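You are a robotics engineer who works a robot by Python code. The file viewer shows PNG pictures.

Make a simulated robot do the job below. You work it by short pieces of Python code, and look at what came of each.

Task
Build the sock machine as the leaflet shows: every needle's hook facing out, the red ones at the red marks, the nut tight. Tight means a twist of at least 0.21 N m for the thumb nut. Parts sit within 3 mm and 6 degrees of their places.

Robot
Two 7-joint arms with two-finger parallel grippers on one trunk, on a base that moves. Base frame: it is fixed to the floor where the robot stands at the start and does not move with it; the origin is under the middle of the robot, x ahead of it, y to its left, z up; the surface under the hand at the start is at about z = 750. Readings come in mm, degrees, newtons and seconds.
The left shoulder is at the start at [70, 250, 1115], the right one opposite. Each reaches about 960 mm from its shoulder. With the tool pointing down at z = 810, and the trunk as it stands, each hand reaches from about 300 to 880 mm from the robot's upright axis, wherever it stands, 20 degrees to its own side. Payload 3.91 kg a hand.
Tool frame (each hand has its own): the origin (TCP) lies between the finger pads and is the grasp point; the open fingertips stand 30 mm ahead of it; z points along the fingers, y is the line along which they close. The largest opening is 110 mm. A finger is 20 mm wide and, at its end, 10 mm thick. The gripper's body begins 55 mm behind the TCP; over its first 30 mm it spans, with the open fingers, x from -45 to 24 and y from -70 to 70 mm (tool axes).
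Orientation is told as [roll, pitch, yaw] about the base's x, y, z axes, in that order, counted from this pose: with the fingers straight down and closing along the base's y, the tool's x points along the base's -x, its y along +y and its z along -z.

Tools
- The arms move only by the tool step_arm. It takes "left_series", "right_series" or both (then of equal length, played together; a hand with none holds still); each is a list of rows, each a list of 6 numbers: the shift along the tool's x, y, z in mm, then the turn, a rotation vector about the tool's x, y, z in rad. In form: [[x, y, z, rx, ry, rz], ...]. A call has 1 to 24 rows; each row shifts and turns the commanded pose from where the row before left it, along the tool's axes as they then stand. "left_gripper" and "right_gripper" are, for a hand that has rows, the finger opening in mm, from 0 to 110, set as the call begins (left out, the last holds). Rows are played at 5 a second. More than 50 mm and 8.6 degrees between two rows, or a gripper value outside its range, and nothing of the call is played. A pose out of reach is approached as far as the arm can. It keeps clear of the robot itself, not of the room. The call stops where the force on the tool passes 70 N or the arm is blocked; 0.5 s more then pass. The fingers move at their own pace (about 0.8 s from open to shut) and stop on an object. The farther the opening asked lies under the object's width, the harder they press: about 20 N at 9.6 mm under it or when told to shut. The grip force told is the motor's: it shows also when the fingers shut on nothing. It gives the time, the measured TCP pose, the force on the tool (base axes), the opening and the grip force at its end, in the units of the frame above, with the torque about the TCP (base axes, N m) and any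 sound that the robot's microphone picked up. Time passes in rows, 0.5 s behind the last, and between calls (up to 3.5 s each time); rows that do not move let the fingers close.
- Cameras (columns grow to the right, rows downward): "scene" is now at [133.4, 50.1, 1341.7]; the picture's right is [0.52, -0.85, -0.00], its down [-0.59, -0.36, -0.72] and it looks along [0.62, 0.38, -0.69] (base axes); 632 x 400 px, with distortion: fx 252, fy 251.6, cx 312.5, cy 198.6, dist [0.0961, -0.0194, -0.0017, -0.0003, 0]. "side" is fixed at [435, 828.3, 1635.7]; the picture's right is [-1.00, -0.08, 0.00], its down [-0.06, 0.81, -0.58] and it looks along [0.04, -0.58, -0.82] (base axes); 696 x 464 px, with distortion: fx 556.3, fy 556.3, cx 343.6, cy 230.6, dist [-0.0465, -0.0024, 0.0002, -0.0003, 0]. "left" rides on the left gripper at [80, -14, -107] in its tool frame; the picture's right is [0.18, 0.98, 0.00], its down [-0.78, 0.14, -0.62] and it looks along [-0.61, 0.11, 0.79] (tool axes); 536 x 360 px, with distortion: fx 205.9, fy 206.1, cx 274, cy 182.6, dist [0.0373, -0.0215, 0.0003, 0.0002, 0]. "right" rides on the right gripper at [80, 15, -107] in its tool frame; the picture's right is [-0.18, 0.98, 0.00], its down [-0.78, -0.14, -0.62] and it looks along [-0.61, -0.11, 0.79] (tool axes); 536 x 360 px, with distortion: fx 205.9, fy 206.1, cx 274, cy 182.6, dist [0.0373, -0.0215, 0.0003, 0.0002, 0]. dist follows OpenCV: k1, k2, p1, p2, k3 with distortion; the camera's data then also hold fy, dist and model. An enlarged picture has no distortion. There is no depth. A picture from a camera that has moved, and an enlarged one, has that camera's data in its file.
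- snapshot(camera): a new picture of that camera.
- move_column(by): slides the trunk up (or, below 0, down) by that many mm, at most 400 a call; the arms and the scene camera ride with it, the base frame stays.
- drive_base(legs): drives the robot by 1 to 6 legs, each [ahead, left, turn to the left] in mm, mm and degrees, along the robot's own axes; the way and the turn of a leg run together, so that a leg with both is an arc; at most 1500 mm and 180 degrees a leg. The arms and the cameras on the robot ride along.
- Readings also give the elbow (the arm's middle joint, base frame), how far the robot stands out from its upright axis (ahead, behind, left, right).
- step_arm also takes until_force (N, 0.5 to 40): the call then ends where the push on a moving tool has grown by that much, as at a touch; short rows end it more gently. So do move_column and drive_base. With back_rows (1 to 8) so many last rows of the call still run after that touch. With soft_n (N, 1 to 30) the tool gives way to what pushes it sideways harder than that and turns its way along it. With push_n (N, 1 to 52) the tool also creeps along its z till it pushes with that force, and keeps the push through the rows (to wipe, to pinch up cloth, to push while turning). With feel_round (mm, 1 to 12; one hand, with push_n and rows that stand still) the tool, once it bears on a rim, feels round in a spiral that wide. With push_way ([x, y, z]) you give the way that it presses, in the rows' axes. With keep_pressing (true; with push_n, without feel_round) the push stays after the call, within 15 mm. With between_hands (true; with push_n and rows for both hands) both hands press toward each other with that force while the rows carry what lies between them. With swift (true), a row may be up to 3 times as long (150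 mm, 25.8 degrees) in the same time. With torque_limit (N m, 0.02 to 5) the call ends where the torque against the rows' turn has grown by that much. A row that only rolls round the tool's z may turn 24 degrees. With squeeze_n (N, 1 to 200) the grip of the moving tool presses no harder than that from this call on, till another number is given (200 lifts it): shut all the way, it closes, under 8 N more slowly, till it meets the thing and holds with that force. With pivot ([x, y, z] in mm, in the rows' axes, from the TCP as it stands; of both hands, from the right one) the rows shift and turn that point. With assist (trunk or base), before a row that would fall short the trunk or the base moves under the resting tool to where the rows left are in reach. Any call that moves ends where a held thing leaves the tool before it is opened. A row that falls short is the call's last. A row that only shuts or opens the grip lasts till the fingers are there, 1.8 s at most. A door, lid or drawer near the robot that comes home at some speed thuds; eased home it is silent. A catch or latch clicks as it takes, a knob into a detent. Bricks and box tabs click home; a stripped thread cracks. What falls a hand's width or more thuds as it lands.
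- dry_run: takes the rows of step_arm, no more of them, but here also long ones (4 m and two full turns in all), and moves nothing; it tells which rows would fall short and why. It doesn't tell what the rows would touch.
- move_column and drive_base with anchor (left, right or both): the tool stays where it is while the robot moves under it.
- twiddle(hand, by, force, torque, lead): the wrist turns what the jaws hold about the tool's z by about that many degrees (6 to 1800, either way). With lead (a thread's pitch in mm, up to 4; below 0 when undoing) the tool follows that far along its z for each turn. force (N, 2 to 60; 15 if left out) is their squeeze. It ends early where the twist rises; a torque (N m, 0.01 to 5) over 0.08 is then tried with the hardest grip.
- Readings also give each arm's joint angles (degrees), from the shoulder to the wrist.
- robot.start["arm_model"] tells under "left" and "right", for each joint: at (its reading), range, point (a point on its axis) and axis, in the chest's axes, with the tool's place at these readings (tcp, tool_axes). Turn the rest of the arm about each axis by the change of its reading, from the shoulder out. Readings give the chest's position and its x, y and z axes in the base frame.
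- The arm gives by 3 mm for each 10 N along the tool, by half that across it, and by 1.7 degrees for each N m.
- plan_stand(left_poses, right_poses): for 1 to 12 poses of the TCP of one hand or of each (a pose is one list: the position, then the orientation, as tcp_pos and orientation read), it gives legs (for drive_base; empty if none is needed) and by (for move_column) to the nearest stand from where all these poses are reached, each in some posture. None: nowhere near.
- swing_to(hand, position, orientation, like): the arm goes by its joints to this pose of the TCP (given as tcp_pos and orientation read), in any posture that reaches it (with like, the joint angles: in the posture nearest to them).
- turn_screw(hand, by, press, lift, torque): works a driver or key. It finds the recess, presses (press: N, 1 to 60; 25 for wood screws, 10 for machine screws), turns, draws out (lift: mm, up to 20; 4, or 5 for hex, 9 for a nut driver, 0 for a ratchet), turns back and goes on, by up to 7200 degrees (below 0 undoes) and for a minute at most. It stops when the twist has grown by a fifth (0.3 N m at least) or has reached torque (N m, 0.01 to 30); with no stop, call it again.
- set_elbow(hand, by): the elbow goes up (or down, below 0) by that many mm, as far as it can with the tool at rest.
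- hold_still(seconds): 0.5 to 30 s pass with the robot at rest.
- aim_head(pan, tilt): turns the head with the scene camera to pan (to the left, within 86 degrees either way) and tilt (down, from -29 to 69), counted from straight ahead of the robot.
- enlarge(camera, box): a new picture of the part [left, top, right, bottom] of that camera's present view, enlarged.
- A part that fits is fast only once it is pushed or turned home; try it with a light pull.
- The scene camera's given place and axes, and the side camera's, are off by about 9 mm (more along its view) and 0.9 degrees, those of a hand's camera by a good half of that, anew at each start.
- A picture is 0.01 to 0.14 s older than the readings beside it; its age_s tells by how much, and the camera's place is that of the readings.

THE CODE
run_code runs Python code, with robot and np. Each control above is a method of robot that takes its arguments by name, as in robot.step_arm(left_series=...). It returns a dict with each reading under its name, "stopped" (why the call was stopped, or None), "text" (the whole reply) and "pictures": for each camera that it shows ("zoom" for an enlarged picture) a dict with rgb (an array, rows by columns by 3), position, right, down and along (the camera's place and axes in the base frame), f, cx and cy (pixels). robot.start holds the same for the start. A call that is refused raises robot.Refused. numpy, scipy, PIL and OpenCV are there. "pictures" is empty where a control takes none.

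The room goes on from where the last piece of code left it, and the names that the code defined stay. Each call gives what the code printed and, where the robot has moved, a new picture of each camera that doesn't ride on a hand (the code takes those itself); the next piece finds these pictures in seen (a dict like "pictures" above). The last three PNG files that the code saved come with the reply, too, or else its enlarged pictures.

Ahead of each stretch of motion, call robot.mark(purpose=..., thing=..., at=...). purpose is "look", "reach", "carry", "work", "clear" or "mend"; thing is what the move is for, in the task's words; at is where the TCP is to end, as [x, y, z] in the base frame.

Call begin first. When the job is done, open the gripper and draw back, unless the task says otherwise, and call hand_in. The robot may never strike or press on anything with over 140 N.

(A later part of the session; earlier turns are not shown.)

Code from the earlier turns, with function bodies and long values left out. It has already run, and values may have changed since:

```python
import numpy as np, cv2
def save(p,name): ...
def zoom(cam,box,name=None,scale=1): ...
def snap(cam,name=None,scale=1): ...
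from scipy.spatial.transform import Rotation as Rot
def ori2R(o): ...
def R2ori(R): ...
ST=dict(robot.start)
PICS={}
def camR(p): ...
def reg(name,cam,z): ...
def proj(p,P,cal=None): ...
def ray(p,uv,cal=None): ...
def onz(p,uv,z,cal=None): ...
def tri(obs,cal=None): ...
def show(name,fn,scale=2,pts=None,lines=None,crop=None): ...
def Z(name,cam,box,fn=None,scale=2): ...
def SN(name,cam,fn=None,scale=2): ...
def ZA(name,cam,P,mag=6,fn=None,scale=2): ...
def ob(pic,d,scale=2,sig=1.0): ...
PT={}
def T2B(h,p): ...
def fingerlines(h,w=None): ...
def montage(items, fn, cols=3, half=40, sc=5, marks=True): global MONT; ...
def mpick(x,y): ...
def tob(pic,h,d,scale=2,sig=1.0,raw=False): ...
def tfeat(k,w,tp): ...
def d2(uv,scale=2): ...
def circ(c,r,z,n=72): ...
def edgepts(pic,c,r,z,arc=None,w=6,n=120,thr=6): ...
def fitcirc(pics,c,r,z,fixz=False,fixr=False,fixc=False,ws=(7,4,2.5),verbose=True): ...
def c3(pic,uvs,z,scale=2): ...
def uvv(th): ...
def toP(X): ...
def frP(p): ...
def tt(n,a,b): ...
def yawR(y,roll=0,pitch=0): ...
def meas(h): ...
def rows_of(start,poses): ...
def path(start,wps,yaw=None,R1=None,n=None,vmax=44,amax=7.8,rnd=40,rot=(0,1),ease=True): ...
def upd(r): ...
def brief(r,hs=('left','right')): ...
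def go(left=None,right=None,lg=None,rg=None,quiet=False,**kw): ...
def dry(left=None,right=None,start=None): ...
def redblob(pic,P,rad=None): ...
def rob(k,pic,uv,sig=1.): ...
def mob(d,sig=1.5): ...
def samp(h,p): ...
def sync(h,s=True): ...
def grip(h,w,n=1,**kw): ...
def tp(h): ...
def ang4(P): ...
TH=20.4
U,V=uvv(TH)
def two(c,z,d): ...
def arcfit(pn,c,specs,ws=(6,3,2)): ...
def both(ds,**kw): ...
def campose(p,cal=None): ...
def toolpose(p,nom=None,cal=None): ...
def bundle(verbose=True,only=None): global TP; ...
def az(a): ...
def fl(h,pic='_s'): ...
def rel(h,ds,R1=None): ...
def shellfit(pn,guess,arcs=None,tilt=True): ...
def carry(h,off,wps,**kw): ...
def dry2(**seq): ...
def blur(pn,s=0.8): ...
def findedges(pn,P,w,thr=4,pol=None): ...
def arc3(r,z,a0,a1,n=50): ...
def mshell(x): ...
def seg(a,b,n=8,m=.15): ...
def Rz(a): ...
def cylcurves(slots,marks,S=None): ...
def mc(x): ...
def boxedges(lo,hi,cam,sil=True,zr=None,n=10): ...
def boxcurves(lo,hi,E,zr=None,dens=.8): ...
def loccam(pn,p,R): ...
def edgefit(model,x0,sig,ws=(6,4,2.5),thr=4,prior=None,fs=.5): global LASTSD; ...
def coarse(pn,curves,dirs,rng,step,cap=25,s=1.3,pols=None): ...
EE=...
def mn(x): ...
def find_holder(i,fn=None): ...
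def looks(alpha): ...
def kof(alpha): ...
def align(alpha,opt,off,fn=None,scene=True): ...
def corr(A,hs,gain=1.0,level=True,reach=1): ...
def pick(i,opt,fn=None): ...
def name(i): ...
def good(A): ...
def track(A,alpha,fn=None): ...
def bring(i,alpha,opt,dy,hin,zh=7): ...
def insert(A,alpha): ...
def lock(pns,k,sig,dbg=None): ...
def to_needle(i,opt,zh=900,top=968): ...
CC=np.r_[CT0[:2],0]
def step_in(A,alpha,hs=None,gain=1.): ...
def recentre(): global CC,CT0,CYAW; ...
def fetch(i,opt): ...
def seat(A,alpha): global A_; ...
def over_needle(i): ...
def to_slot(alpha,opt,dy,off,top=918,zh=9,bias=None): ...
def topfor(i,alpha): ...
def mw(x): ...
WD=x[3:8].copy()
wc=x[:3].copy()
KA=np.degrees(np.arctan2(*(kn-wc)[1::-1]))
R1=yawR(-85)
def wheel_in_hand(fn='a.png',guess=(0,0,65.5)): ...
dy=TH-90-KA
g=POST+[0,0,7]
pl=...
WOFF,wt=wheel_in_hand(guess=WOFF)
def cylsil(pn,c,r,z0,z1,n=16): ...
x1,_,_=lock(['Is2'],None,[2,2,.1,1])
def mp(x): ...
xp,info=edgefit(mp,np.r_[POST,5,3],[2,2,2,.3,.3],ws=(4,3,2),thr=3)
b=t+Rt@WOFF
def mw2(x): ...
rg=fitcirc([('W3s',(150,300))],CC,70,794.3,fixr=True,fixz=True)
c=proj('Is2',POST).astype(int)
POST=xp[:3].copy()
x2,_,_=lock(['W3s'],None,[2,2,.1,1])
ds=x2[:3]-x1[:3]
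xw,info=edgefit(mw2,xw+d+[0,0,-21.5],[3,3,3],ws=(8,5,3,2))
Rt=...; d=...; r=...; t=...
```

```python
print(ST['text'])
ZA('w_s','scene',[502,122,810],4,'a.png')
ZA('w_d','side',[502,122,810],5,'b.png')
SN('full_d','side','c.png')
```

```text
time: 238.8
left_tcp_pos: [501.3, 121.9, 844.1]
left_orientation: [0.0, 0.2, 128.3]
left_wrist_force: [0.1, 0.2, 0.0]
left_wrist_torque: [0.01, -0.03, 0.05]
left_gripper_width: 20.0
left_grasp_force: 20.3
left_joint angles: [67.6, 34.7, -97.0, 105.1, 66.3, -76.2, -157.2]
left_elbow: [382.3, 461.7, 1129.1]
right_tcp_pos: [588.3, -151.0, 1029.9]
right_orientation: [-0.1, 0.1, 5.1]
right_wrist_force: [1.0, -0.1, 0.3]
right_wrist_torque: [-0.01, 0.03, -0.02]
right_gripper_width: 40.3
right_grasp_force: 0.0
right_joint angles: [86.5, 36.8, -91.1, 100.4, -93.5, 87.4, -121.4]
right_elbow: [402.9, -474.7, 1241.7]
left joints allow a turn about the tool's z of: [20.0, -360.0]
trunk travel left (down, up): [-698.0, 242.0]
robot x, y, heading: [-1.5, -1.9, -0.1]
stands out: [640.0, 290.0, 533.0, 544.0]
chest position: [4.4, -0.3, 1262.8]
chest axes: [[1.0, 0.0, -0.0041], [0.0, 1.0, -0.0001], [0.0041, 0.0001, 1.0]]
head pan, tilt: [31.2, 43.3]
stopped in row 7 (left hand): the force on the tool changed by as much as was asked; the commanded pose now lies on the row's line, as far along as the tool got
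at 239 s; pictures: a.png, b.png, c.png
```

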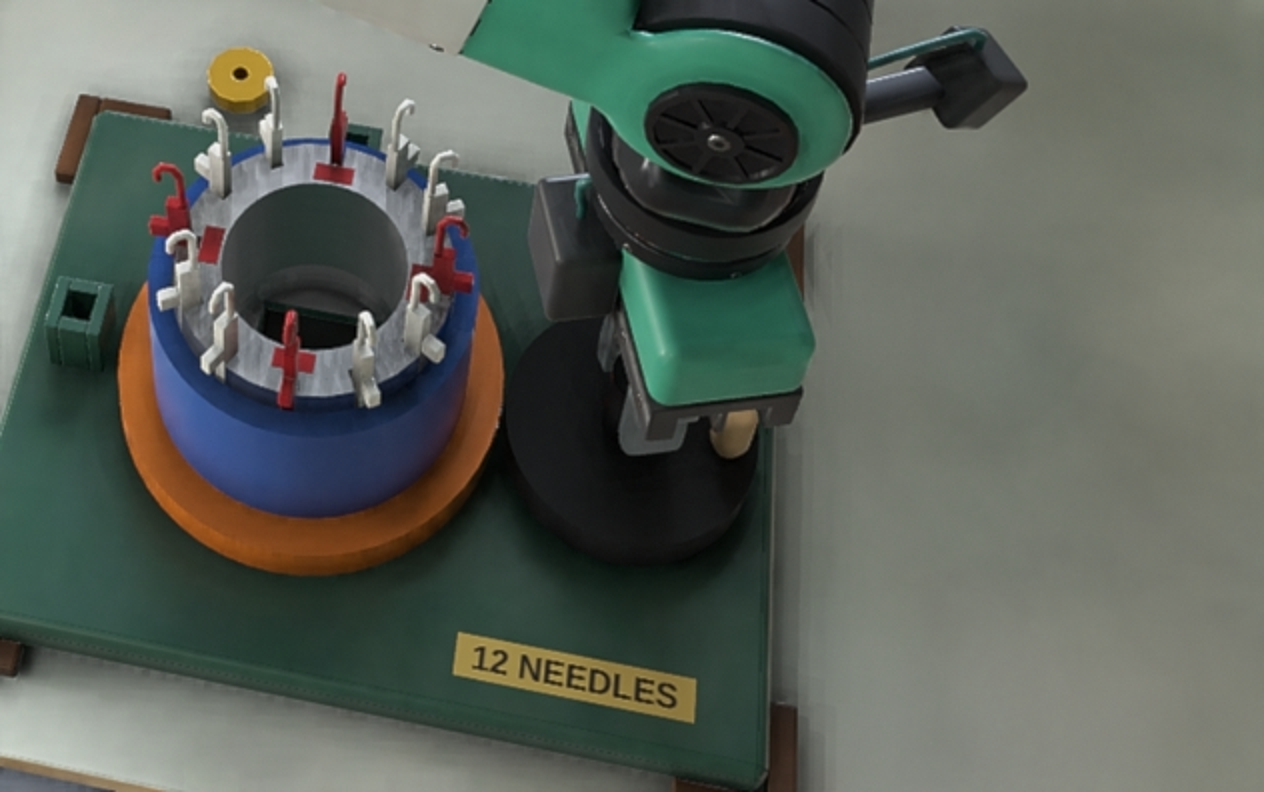

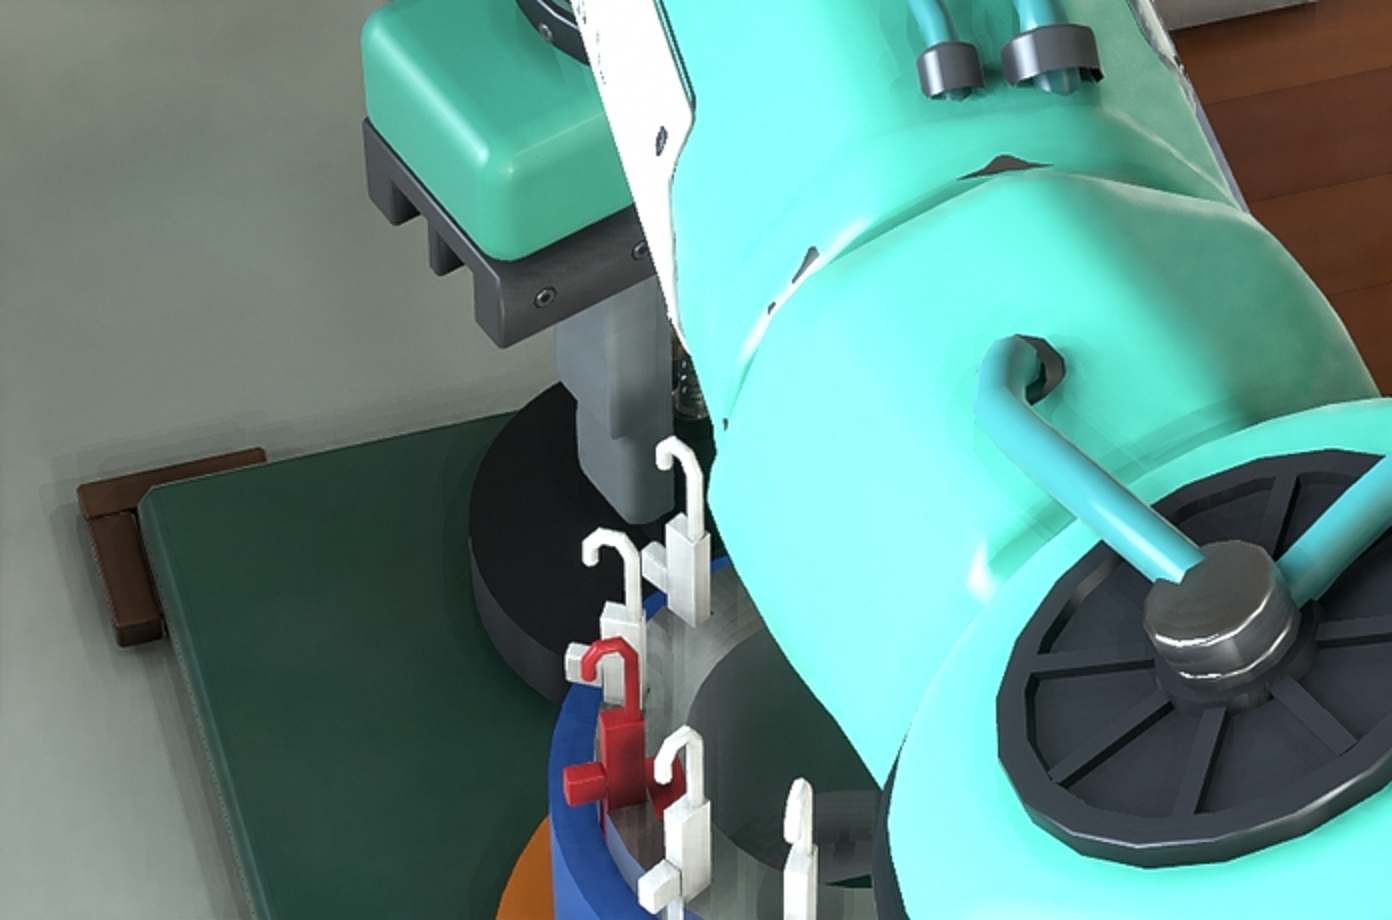

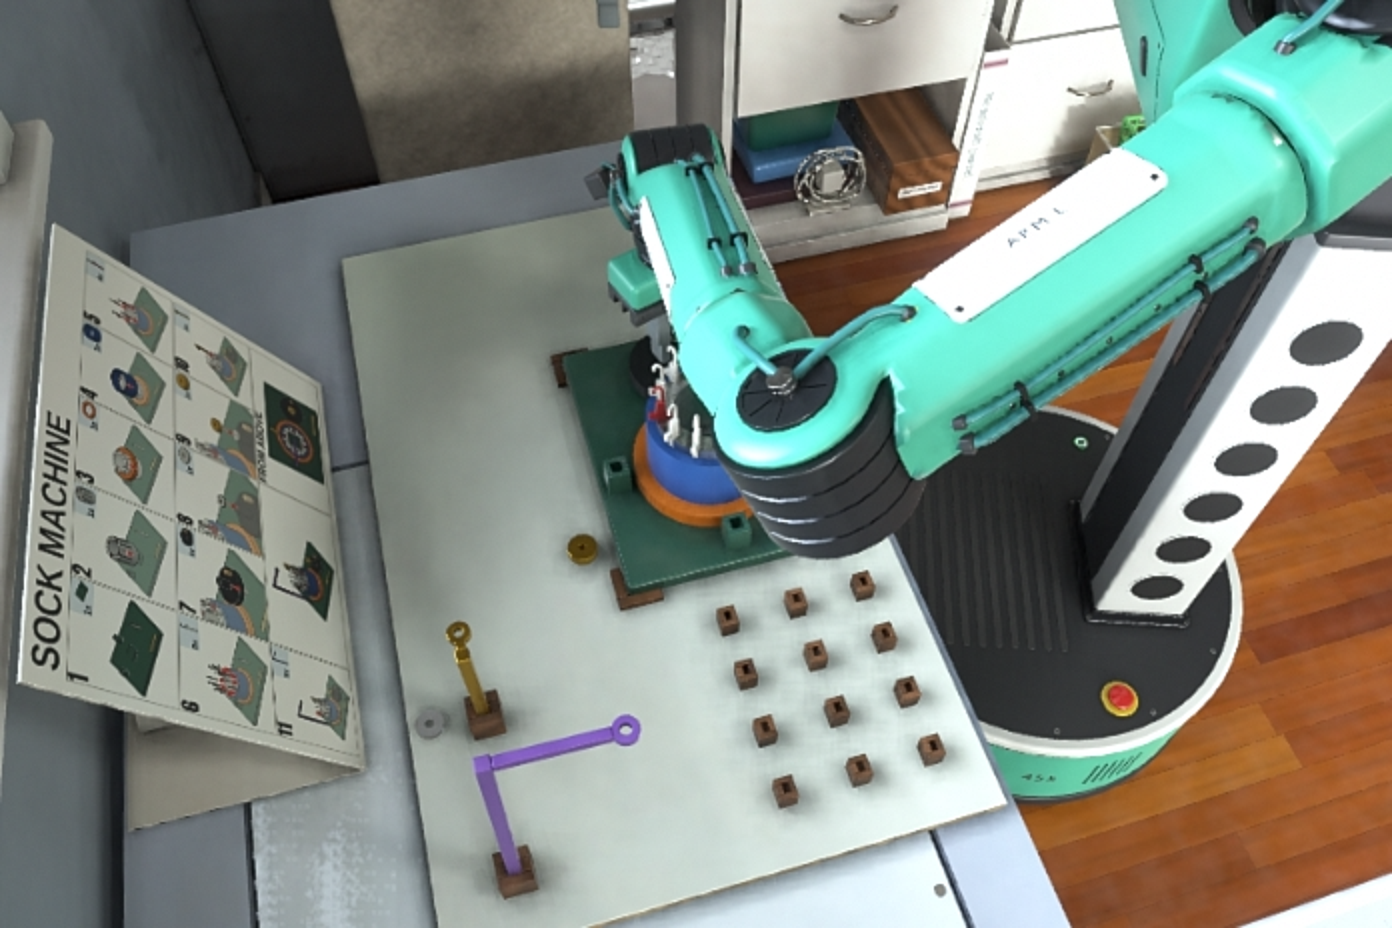

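```python
print(list(PICS.keys()))
ZA('fd_d','side',[640,490,820],6,'a.png')
ZA('fd_s','scene',[640,490,820],5,'b.png')
ZA('ms_d','side',[560,605,890],4,'c.png')
```

```text
['S0', 'D0', 'L0', 'R0', 'D_pl', 'L_pl', 'S_pl', 'R_pl', 'S_cy', 'D_cy', 'D_bl', 'S_bl', 'L_f', 'R_f', 'S_lf', '_full_left', 'left_tip-1', 'left_tip1', '_full_right', 'right_tip-1', 'right_tip1', 'S_rf', 'D_rf', 'S_or', 'D_or', 'L_nd', 'S_n1', 'S_n2', 'D_nd', '_full_side', 'D_wa', '_full_scene', 'S_wa', 'R_wa', 'L_n', 'S_n', 'D_n', 'S_bo', 'L_bo', 'R_cy', 'L1', 'L1c', 'D_pl2', 'L1wash', 'L1hub', 'L1nut', '_s', 'L2', 'S2', 'L3', 'S3', 'L3p', 'L3b', 'L3l', 'D3', 'S4', 'L5', 'R5', 'S5', 'D5', 'L6', 'R6', 'L7', 'R7', 'D7', 'L7z', 'R7z', 'S7', 'L8', 'R8', 'S8', 'L9', 'S9', 'D9', 'L10', 'L11', 'S11', 'L11z', 'S12', 'S13', 'L13', 'L13z', 'N1', 'N1f', 'N1s', 'N1d', 'H', 'N2', 'N2s', 'Ia', 'Ib', 'Is', 'Is2', 'W1', 'W1d', 'W2', 'W3s', 'W3d', 'w_s', 'w_d', 'full_d']
at 239 s; pictures: a.png, b.png, c.png
```

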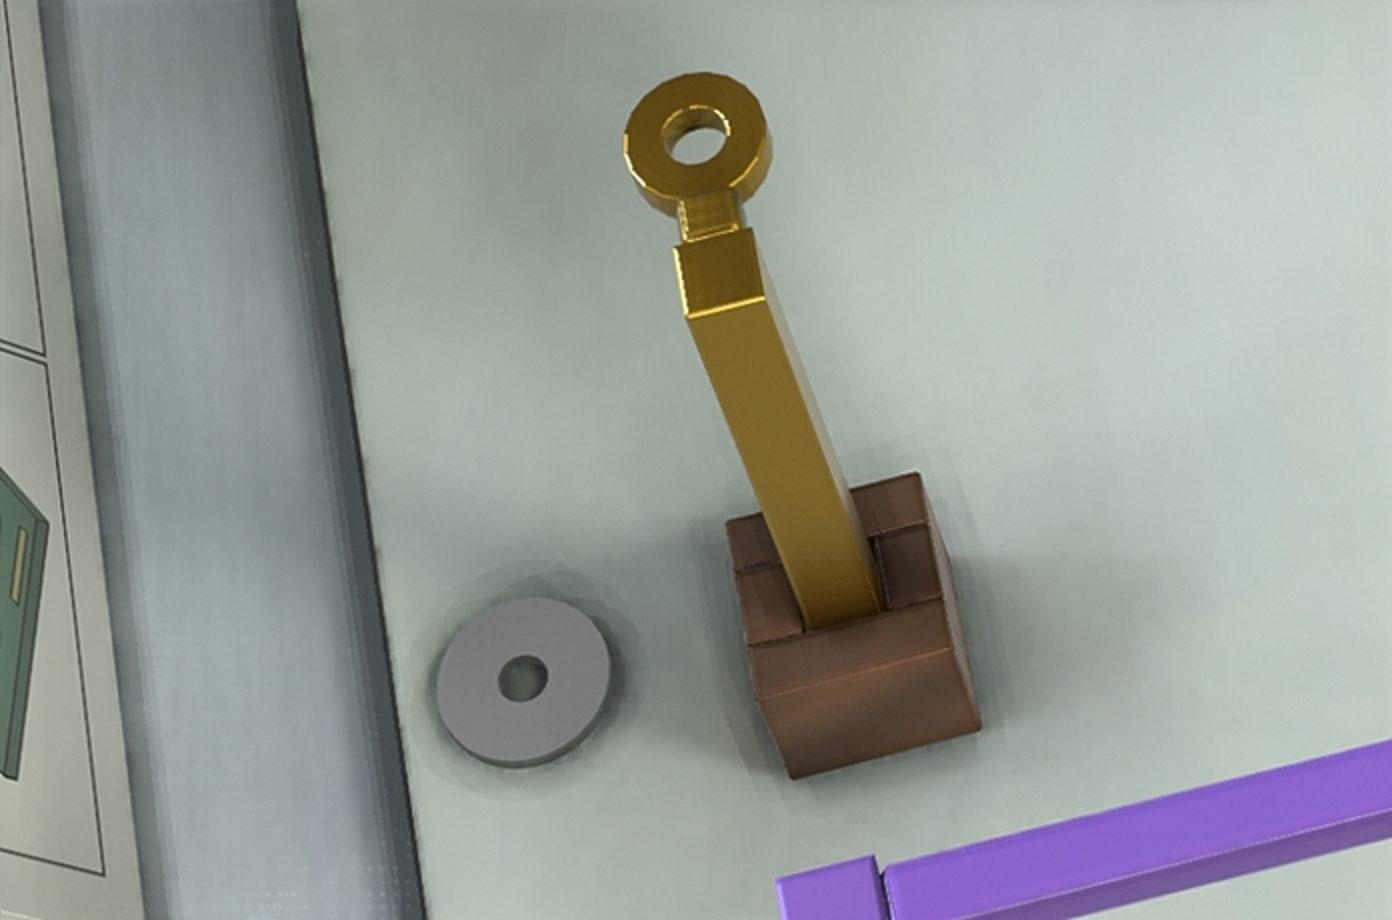

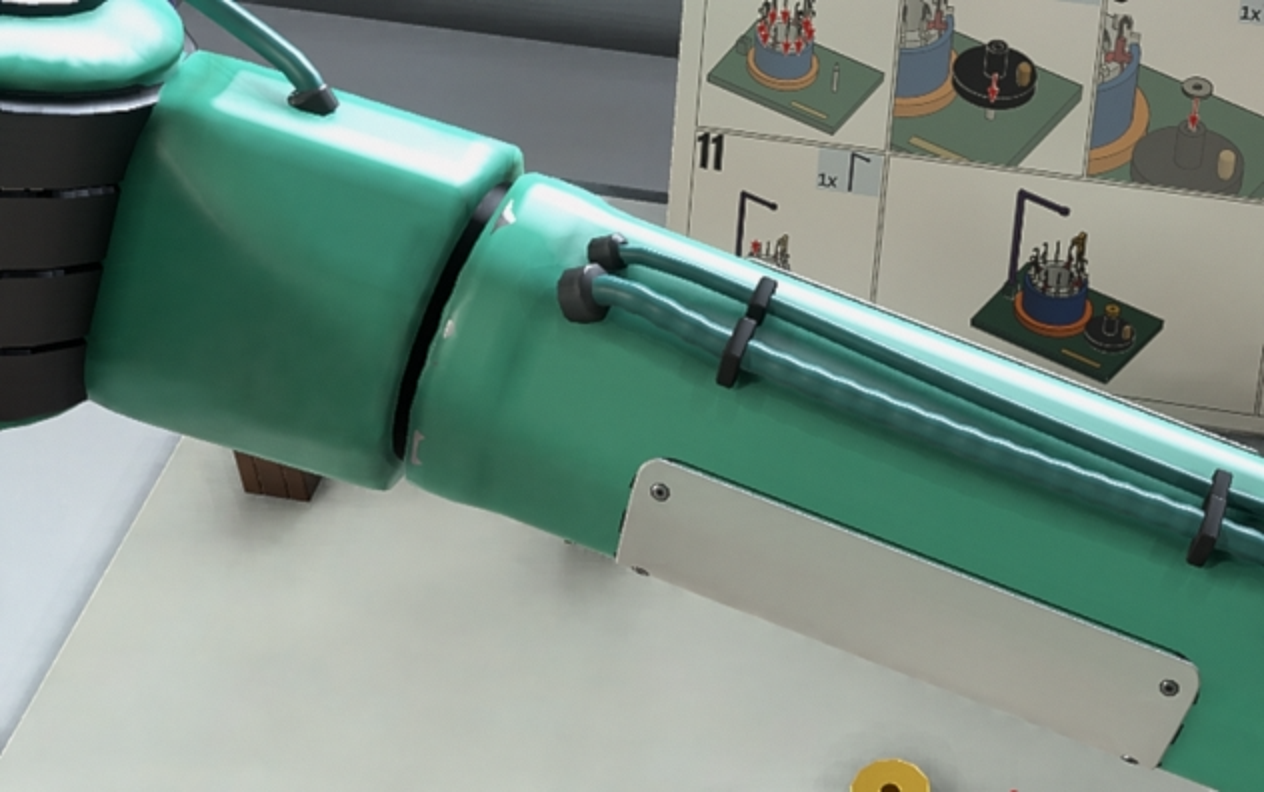

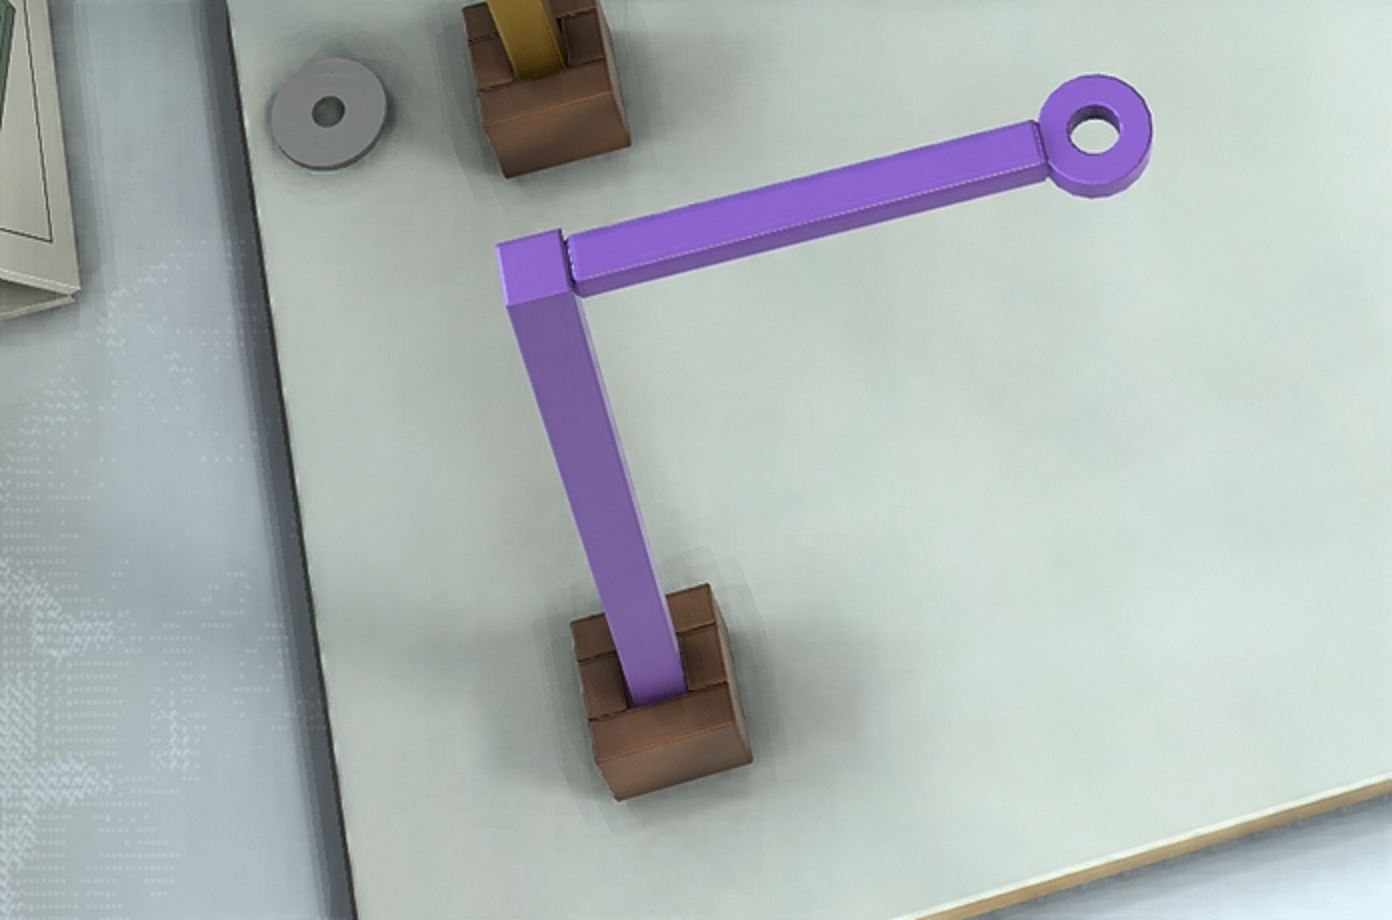

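```python
show('S_bl','a.png',2); show('L_f','b.png',2)
```

```text
at 239 s; pictures: a.png, b.png
```

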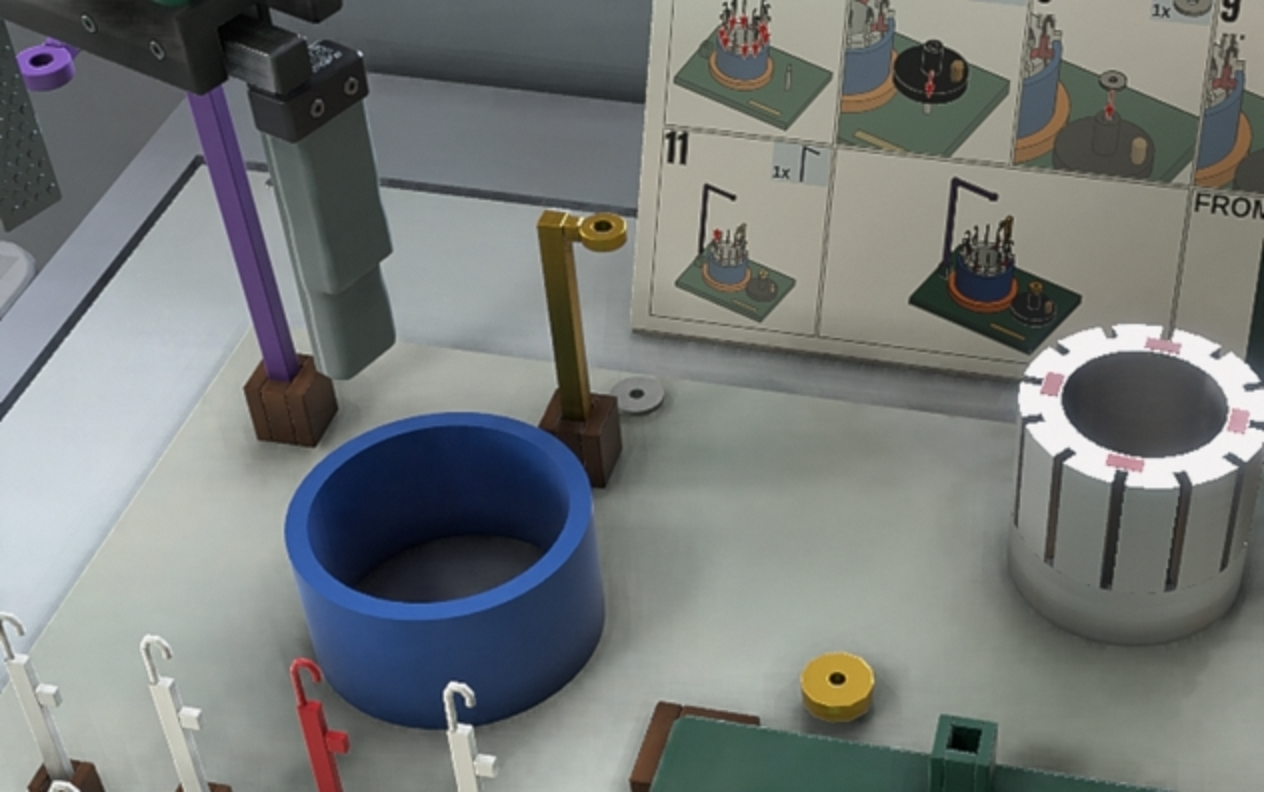

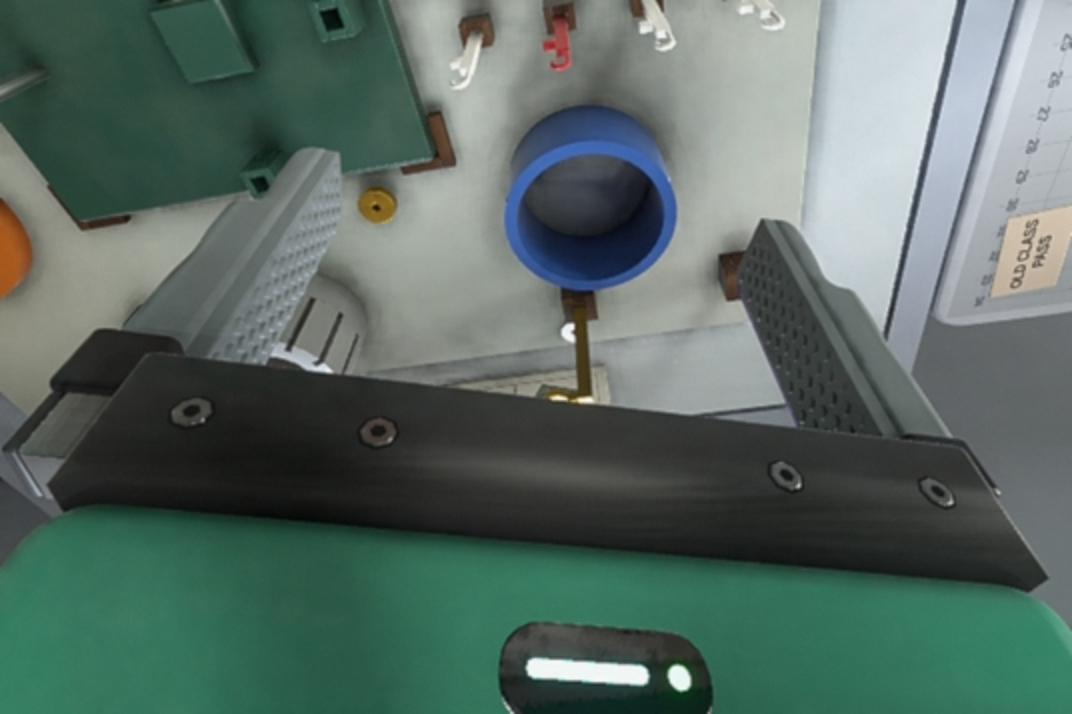

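```python
ft,e=tri([('S_bl',d2((554,216))),('fd_d',d2((719,272)))]); print('feeder top',ft,e,toP(ft))
fe,e=tri([('S_bl',d2((603,226))),('fd_d',d2((695,132)))]); print('feeder eye',fe,e,toP(fe))
fh,e=tri([('S_bl',d2((580,409))),('fd_d',d2((838,584)))]); print('feeder holder top',fh,e,toP(fh))
mh,e=tri([('S_bl',d2((283,373))),('ms_d',d2((652,665)))]); print('mast holder top',mh,e,toP(mh))
me,e=tri([('S_bl',d2((42,59))),('ms_d',d2((1096,127)))]); print('mast eye',me,e,toP(me))
mt=onz('ms_d',d2((535,267)),me[2]+1); print('mast top',mt,toP(mt))
print(fitcirc(['fd_d','S_bl'],PT['wash'][:2],12,763))
def postmodel(pics,z0s,H,tops):
    def model(x):
        p=np.array(x[:3]); R=Rot.from_rotvec(np.radians([x[3],x[4],0])).as_matrix()@Rz(x[5]); a=x[6]/2; out=[]
        for pn,zr,top in zip(pics,z0s,tops):
            lo,hi=[-a,-a,-H],[a,a,0]
            E=boxedges(lo,hi,loccam(pn,p,R),False) if pn not in EE else EE[pn]; EE[pn]=E
            for c,(ax,sa,sb) in zip(boxcurves(lo,hi,[e for e in E if e[0]==2],zr),[e for e in E if e[0]==2]): out.append((pn,p+c@R.T))
            if top:
                for e in E:
                    if e[0]!=2 and e[2]==1: out.append((pn,p+boxcurves(lo,hi,[e])[0]@R.T))
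        return out
    return model
EE={}; mf=postmodel(['fd_d','S_bl'],[(-90,-8),(-95,-12)],125,[1,1])
xf,info=edgefit(mf,[*ft,0,0,20.4,9.5],[2,2,2,2,2,5,1],ws=(4,3,2)); print(xf,info,LASTSD)
show('fd_d','a.png',2,lines=[m[1] for m in mf(xf) if m[0]=='fd_d'])
EE={}; mm=postmodel(['ms_d','S_bl'],[(-195,-10),(-200,-60)],235,[1,0])
x0=[*mt,0,0,20.4,9.5]
xm,info=edgefit(mm,x0,[2,2,1,2,2,5,1],ws=(6,4,3,2)); print(xm,info,LASTSD)
show('ms_d','b.png',2,lines=[m[1] for m in mm(xm) if m[0]=='ms_d'])
show('S_bl','c.png',3,lines=[m[1] for m in mm(xm) if m[0]=='S_bl']+[m[1] for m in mf(xf) if m[0]=='S_bl'],crop=(0,0,400,260))
```

```text
feeder top [625.3  494.05 888.93] [0.65, 0.65] [244.28 189.16 888.93]
feeder eye [631.92 475.14 887.83] [0.1, 0.1] [243.89 169.12 887.83]
feeder holder top [625.82 493.98 791.12] [1.05, 1.05] [244.75 188.9  791.12]
mast holder top [579.44 615.29 791.15] [0.59, 0.59] [243.56 318.78 791.15]
mast eye [490.01 582.08 996.69] [1.04, 1.04] [148.16 318.82 996.69]
mast top [570.97 611.8  997.69] [234.4  318.45 997.69]
circle c [672.46 501.03] z 764.05 r 11.94 med 0.05 n 206
[672.46 501.03 764.05  11.94]
[624.96 494.16 888.19  -0.07  -0.13  20.55   9.98] [(14, 0.1), (13, 0.0), (14, 0.0), (7, 0.1), (7, 0.9), (7, 0.1), (3, 1.9), (14, 0.1), (13, 0.3), (14, 0.1), (5, 1.7), (7, 0.1), (7, 0.1), (2, 0.0)] [0.09 0.12 0.23 0.17 0.12 0.56 0.08]
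[570.8  611.59 997.68  -1.32  -0.5   19.23   9.93] [(0, -1), (4, 1.1), (0, -1), (7, 0.1), (7, 0.1), (7, 0.4), (7, 0.2), (14, 0.2), (14, 0.9), (14, 0.0)] [0.19 0.28 0.79 0.16 0.11 1.34 0.12]
at 239 s; pictures: a.png, b.png, c.png
```

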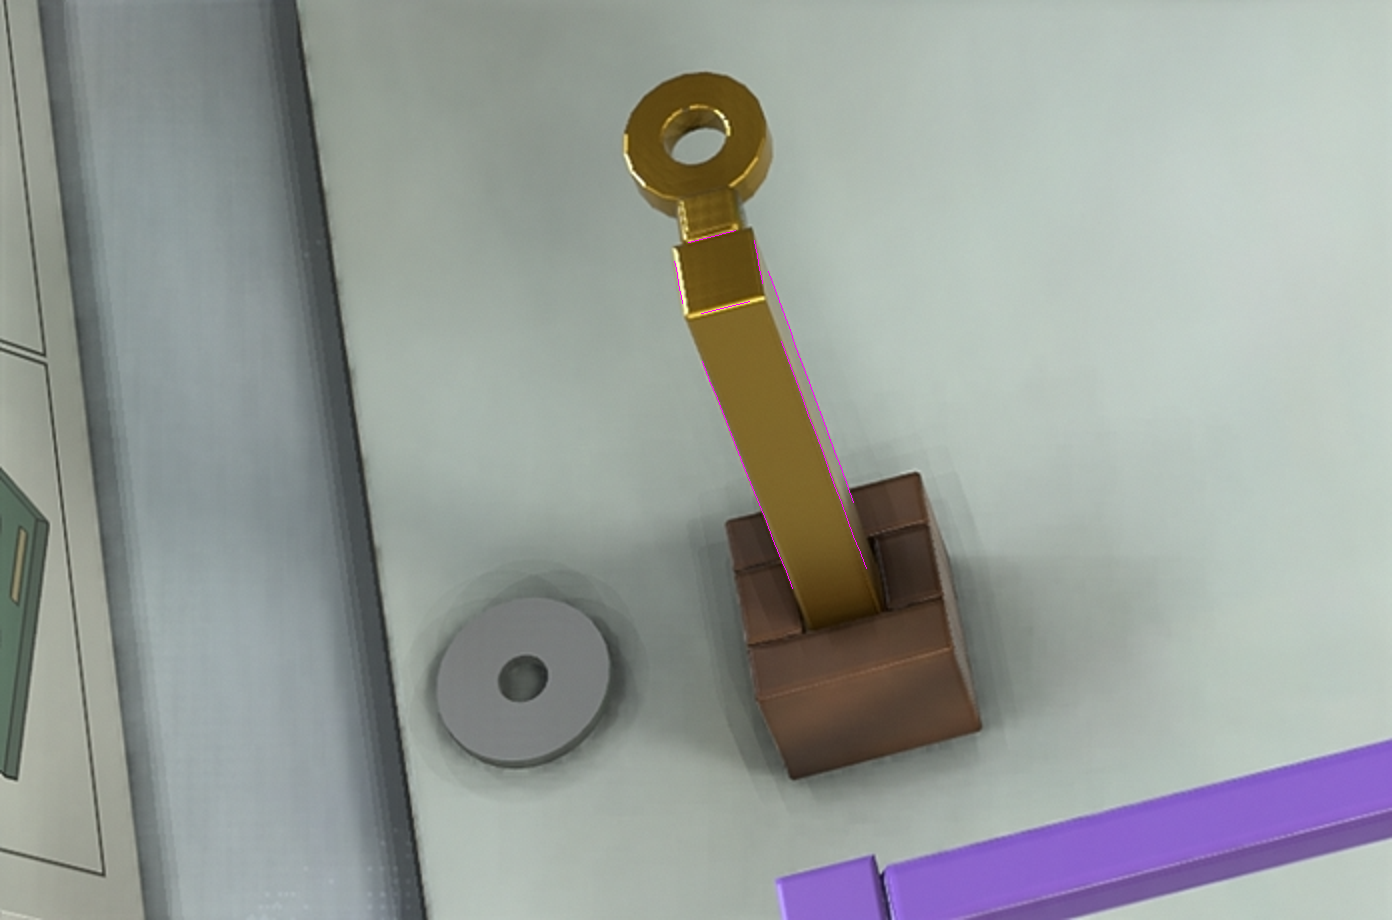

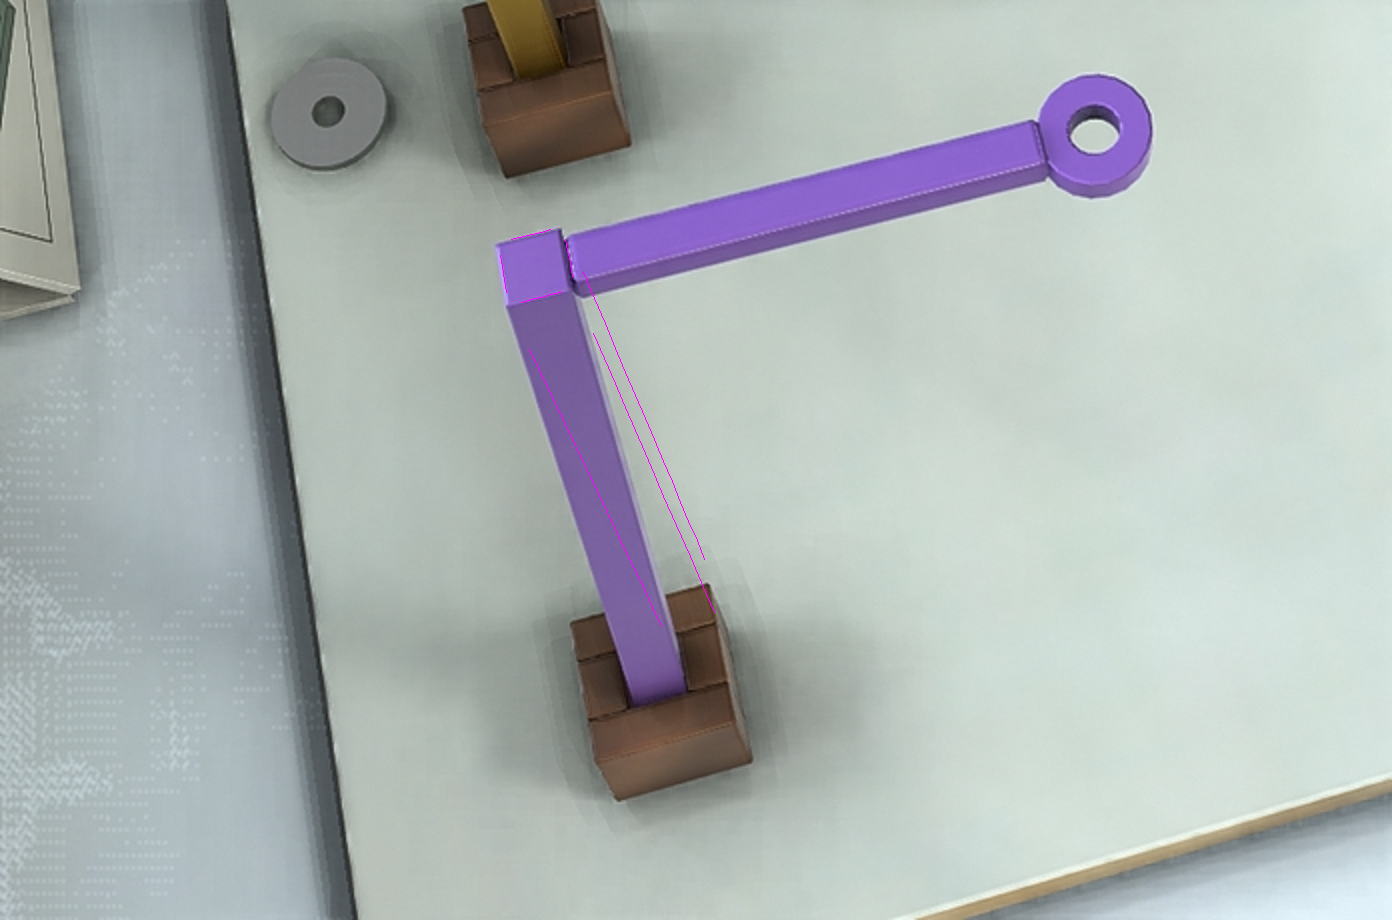

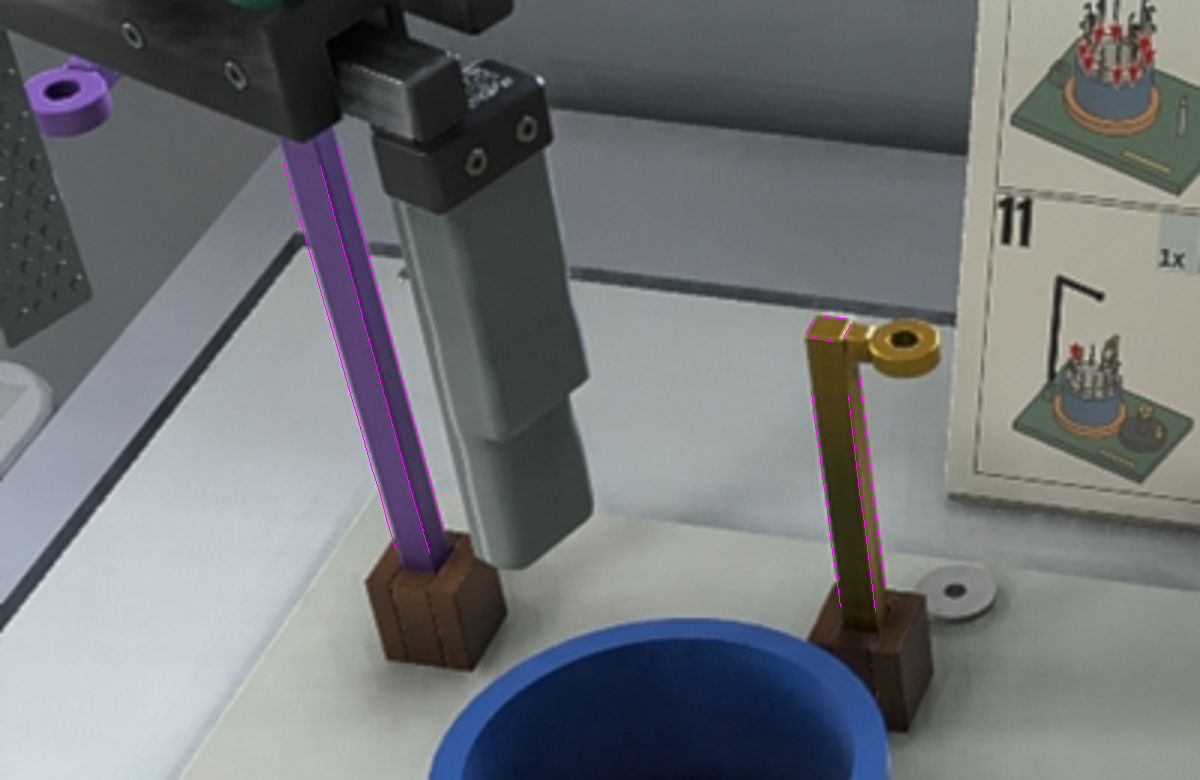

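```python
EE={}; mm=postmodel(['ms_d','S_bl'],[(-195,-10),(-200,-60)],235,[1,0])
xm,info=edgefit(mm,[*mt,.89,-2.39,20.4,10],[2,2,2,2,2,5,.2],ws=(6,4,3,2)); print(xm,info,LASTSD)
show('ms_d','b.png',2,lines=[m[1] for m in mm(xm) if m[0]=='ms_d'])
am=robot.start['arm_model']['left']
import json
print(am)
print(robot.start['chest position'],robot.start['chest axes'])
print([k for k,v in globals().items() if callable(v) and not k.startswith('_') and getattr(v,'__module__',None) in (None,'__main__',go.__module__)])
```

```text
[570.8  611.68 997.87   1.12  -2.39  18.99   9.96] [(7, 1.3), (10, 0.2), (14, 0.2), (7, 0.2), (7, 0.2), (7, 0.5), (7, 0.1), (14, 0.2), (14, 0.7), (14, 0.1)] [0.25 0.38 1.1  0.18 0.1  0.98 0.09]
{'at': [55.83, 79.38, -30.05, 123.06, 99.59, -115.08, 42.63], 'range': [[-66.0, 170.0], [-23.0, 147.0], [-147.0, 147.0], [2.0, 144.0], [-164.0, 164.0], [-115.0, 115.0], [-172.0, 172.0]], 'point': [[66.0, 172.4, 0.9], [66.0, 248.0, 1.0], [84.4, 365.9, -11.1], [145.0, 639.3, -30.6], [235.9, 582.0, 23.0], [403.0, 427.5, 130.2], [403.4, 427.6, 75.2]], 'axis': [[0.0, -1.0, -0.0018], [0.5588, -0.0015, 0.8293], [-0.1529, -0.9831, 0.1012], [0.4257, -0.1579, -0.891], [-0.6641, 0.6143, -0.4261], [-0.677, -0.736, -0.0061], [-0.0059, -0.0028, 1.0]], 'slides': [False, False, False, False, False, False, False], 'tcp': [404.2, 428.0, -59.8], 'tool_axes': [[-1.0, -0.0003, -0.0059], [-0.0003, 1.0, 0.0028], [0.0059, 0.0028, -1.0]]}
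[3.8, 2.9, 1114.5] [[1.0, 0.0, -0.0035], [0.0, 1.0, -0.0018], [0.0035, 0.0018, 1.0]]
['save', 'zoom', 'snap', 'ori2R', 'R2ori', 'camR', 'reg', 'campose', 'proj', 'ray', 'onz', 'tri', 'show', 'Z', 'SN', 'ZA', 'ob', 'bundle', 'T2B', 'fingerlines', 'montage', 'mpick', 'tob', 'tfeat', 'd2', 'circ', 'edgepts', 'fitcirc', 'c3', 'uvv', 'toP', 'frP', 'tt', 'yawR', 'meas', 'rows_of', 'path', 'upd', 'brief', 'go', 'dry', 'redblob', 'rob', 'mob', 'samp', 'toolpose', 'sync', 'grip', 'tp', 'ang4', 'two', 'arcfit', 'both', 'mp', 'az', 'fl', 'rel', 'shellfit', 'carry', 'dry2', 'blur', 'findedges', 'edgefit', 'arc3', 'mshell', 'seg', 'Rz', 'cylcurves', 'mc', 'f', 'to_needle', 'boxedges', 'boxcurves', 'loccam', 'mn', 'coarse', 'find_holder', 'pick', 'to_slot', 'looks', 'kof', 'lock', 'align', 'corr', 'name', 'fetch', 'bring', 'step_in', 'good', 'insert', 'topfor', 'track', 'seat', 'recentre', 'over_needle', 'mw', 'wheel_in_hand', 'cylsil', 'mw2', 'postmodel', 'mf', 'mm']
at 239 s; pictures: b.png
```

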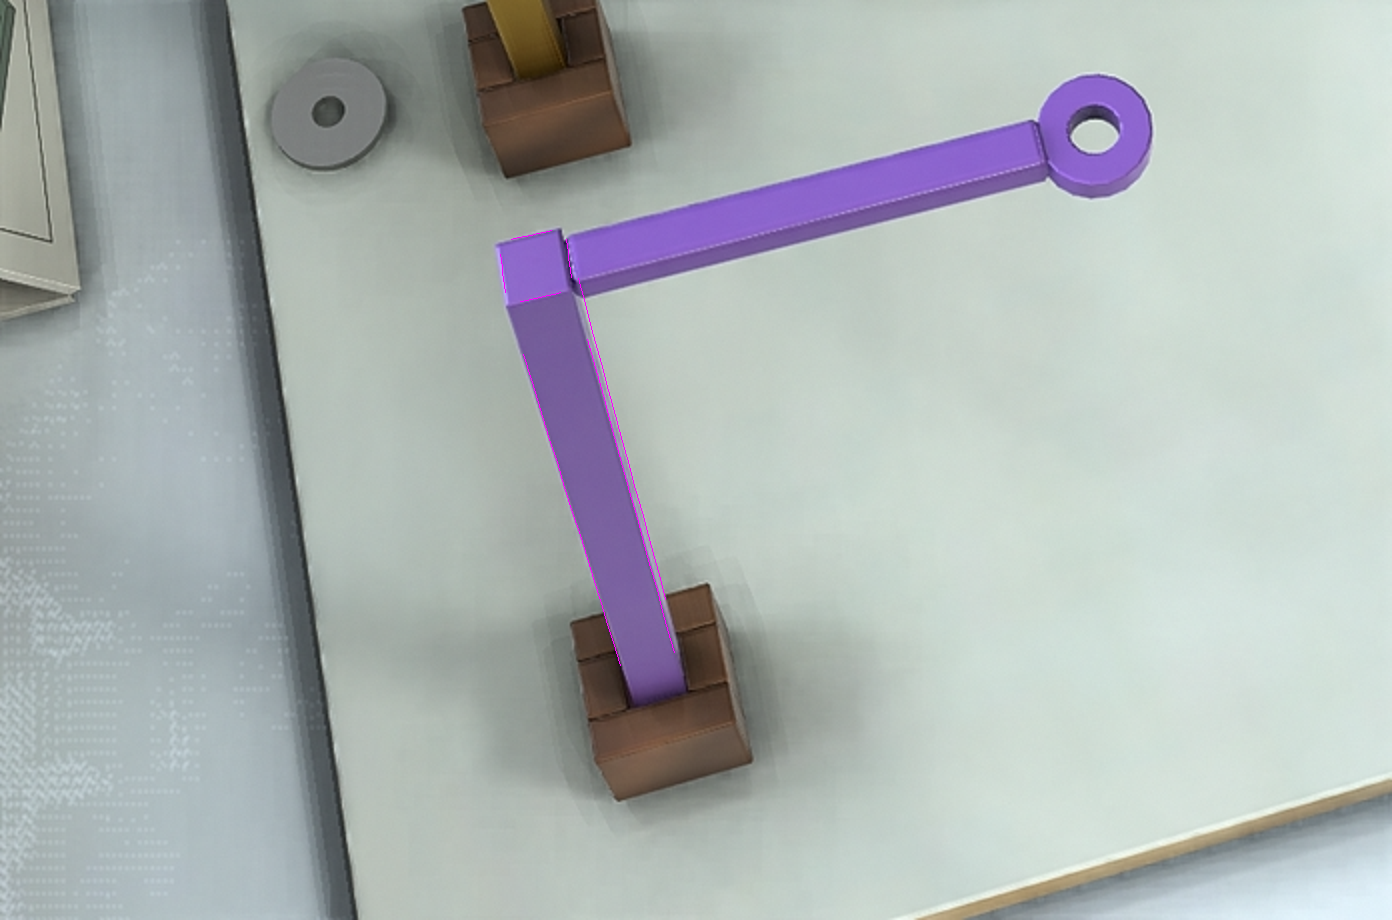

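```python
t,Rt=sync('left',False); print(t,R2ori(Rt))
def tl(P): return t+np.array(P,float)@Rt.T
def tcirc(r,z,c=(0,0)): a=np.radians(np.arange(0,361,6)); return tl(np.c_[c[0]+r*np.cos(a),c[1]+r*np.sin(a),np.full(len(a),z)])
def trect(x0,x1,y0,y1,z): return tl([[x0,y0,z],[x1,y0,z],[x1,y1,z],[x0,y1,z],[x0,y0,z]])
ZA('g_s','scene',t+[0,0,95],5)
show('g_s','a.png',2,lines=[tcirc(35,-100),tcirc(35,-115),trect(-24,24,-55,55,-55),trect(-24,24,-55,55,-95)],pts=[tl([80,-14,-107])])
show('g_s','b.png',2)
show('S_rf','c.png',2)
```

```text
[502.08 121.14 845.25] [  0.1    0.19 128.55]
at 239 s; pictures: a.png, b.png, c.png
```

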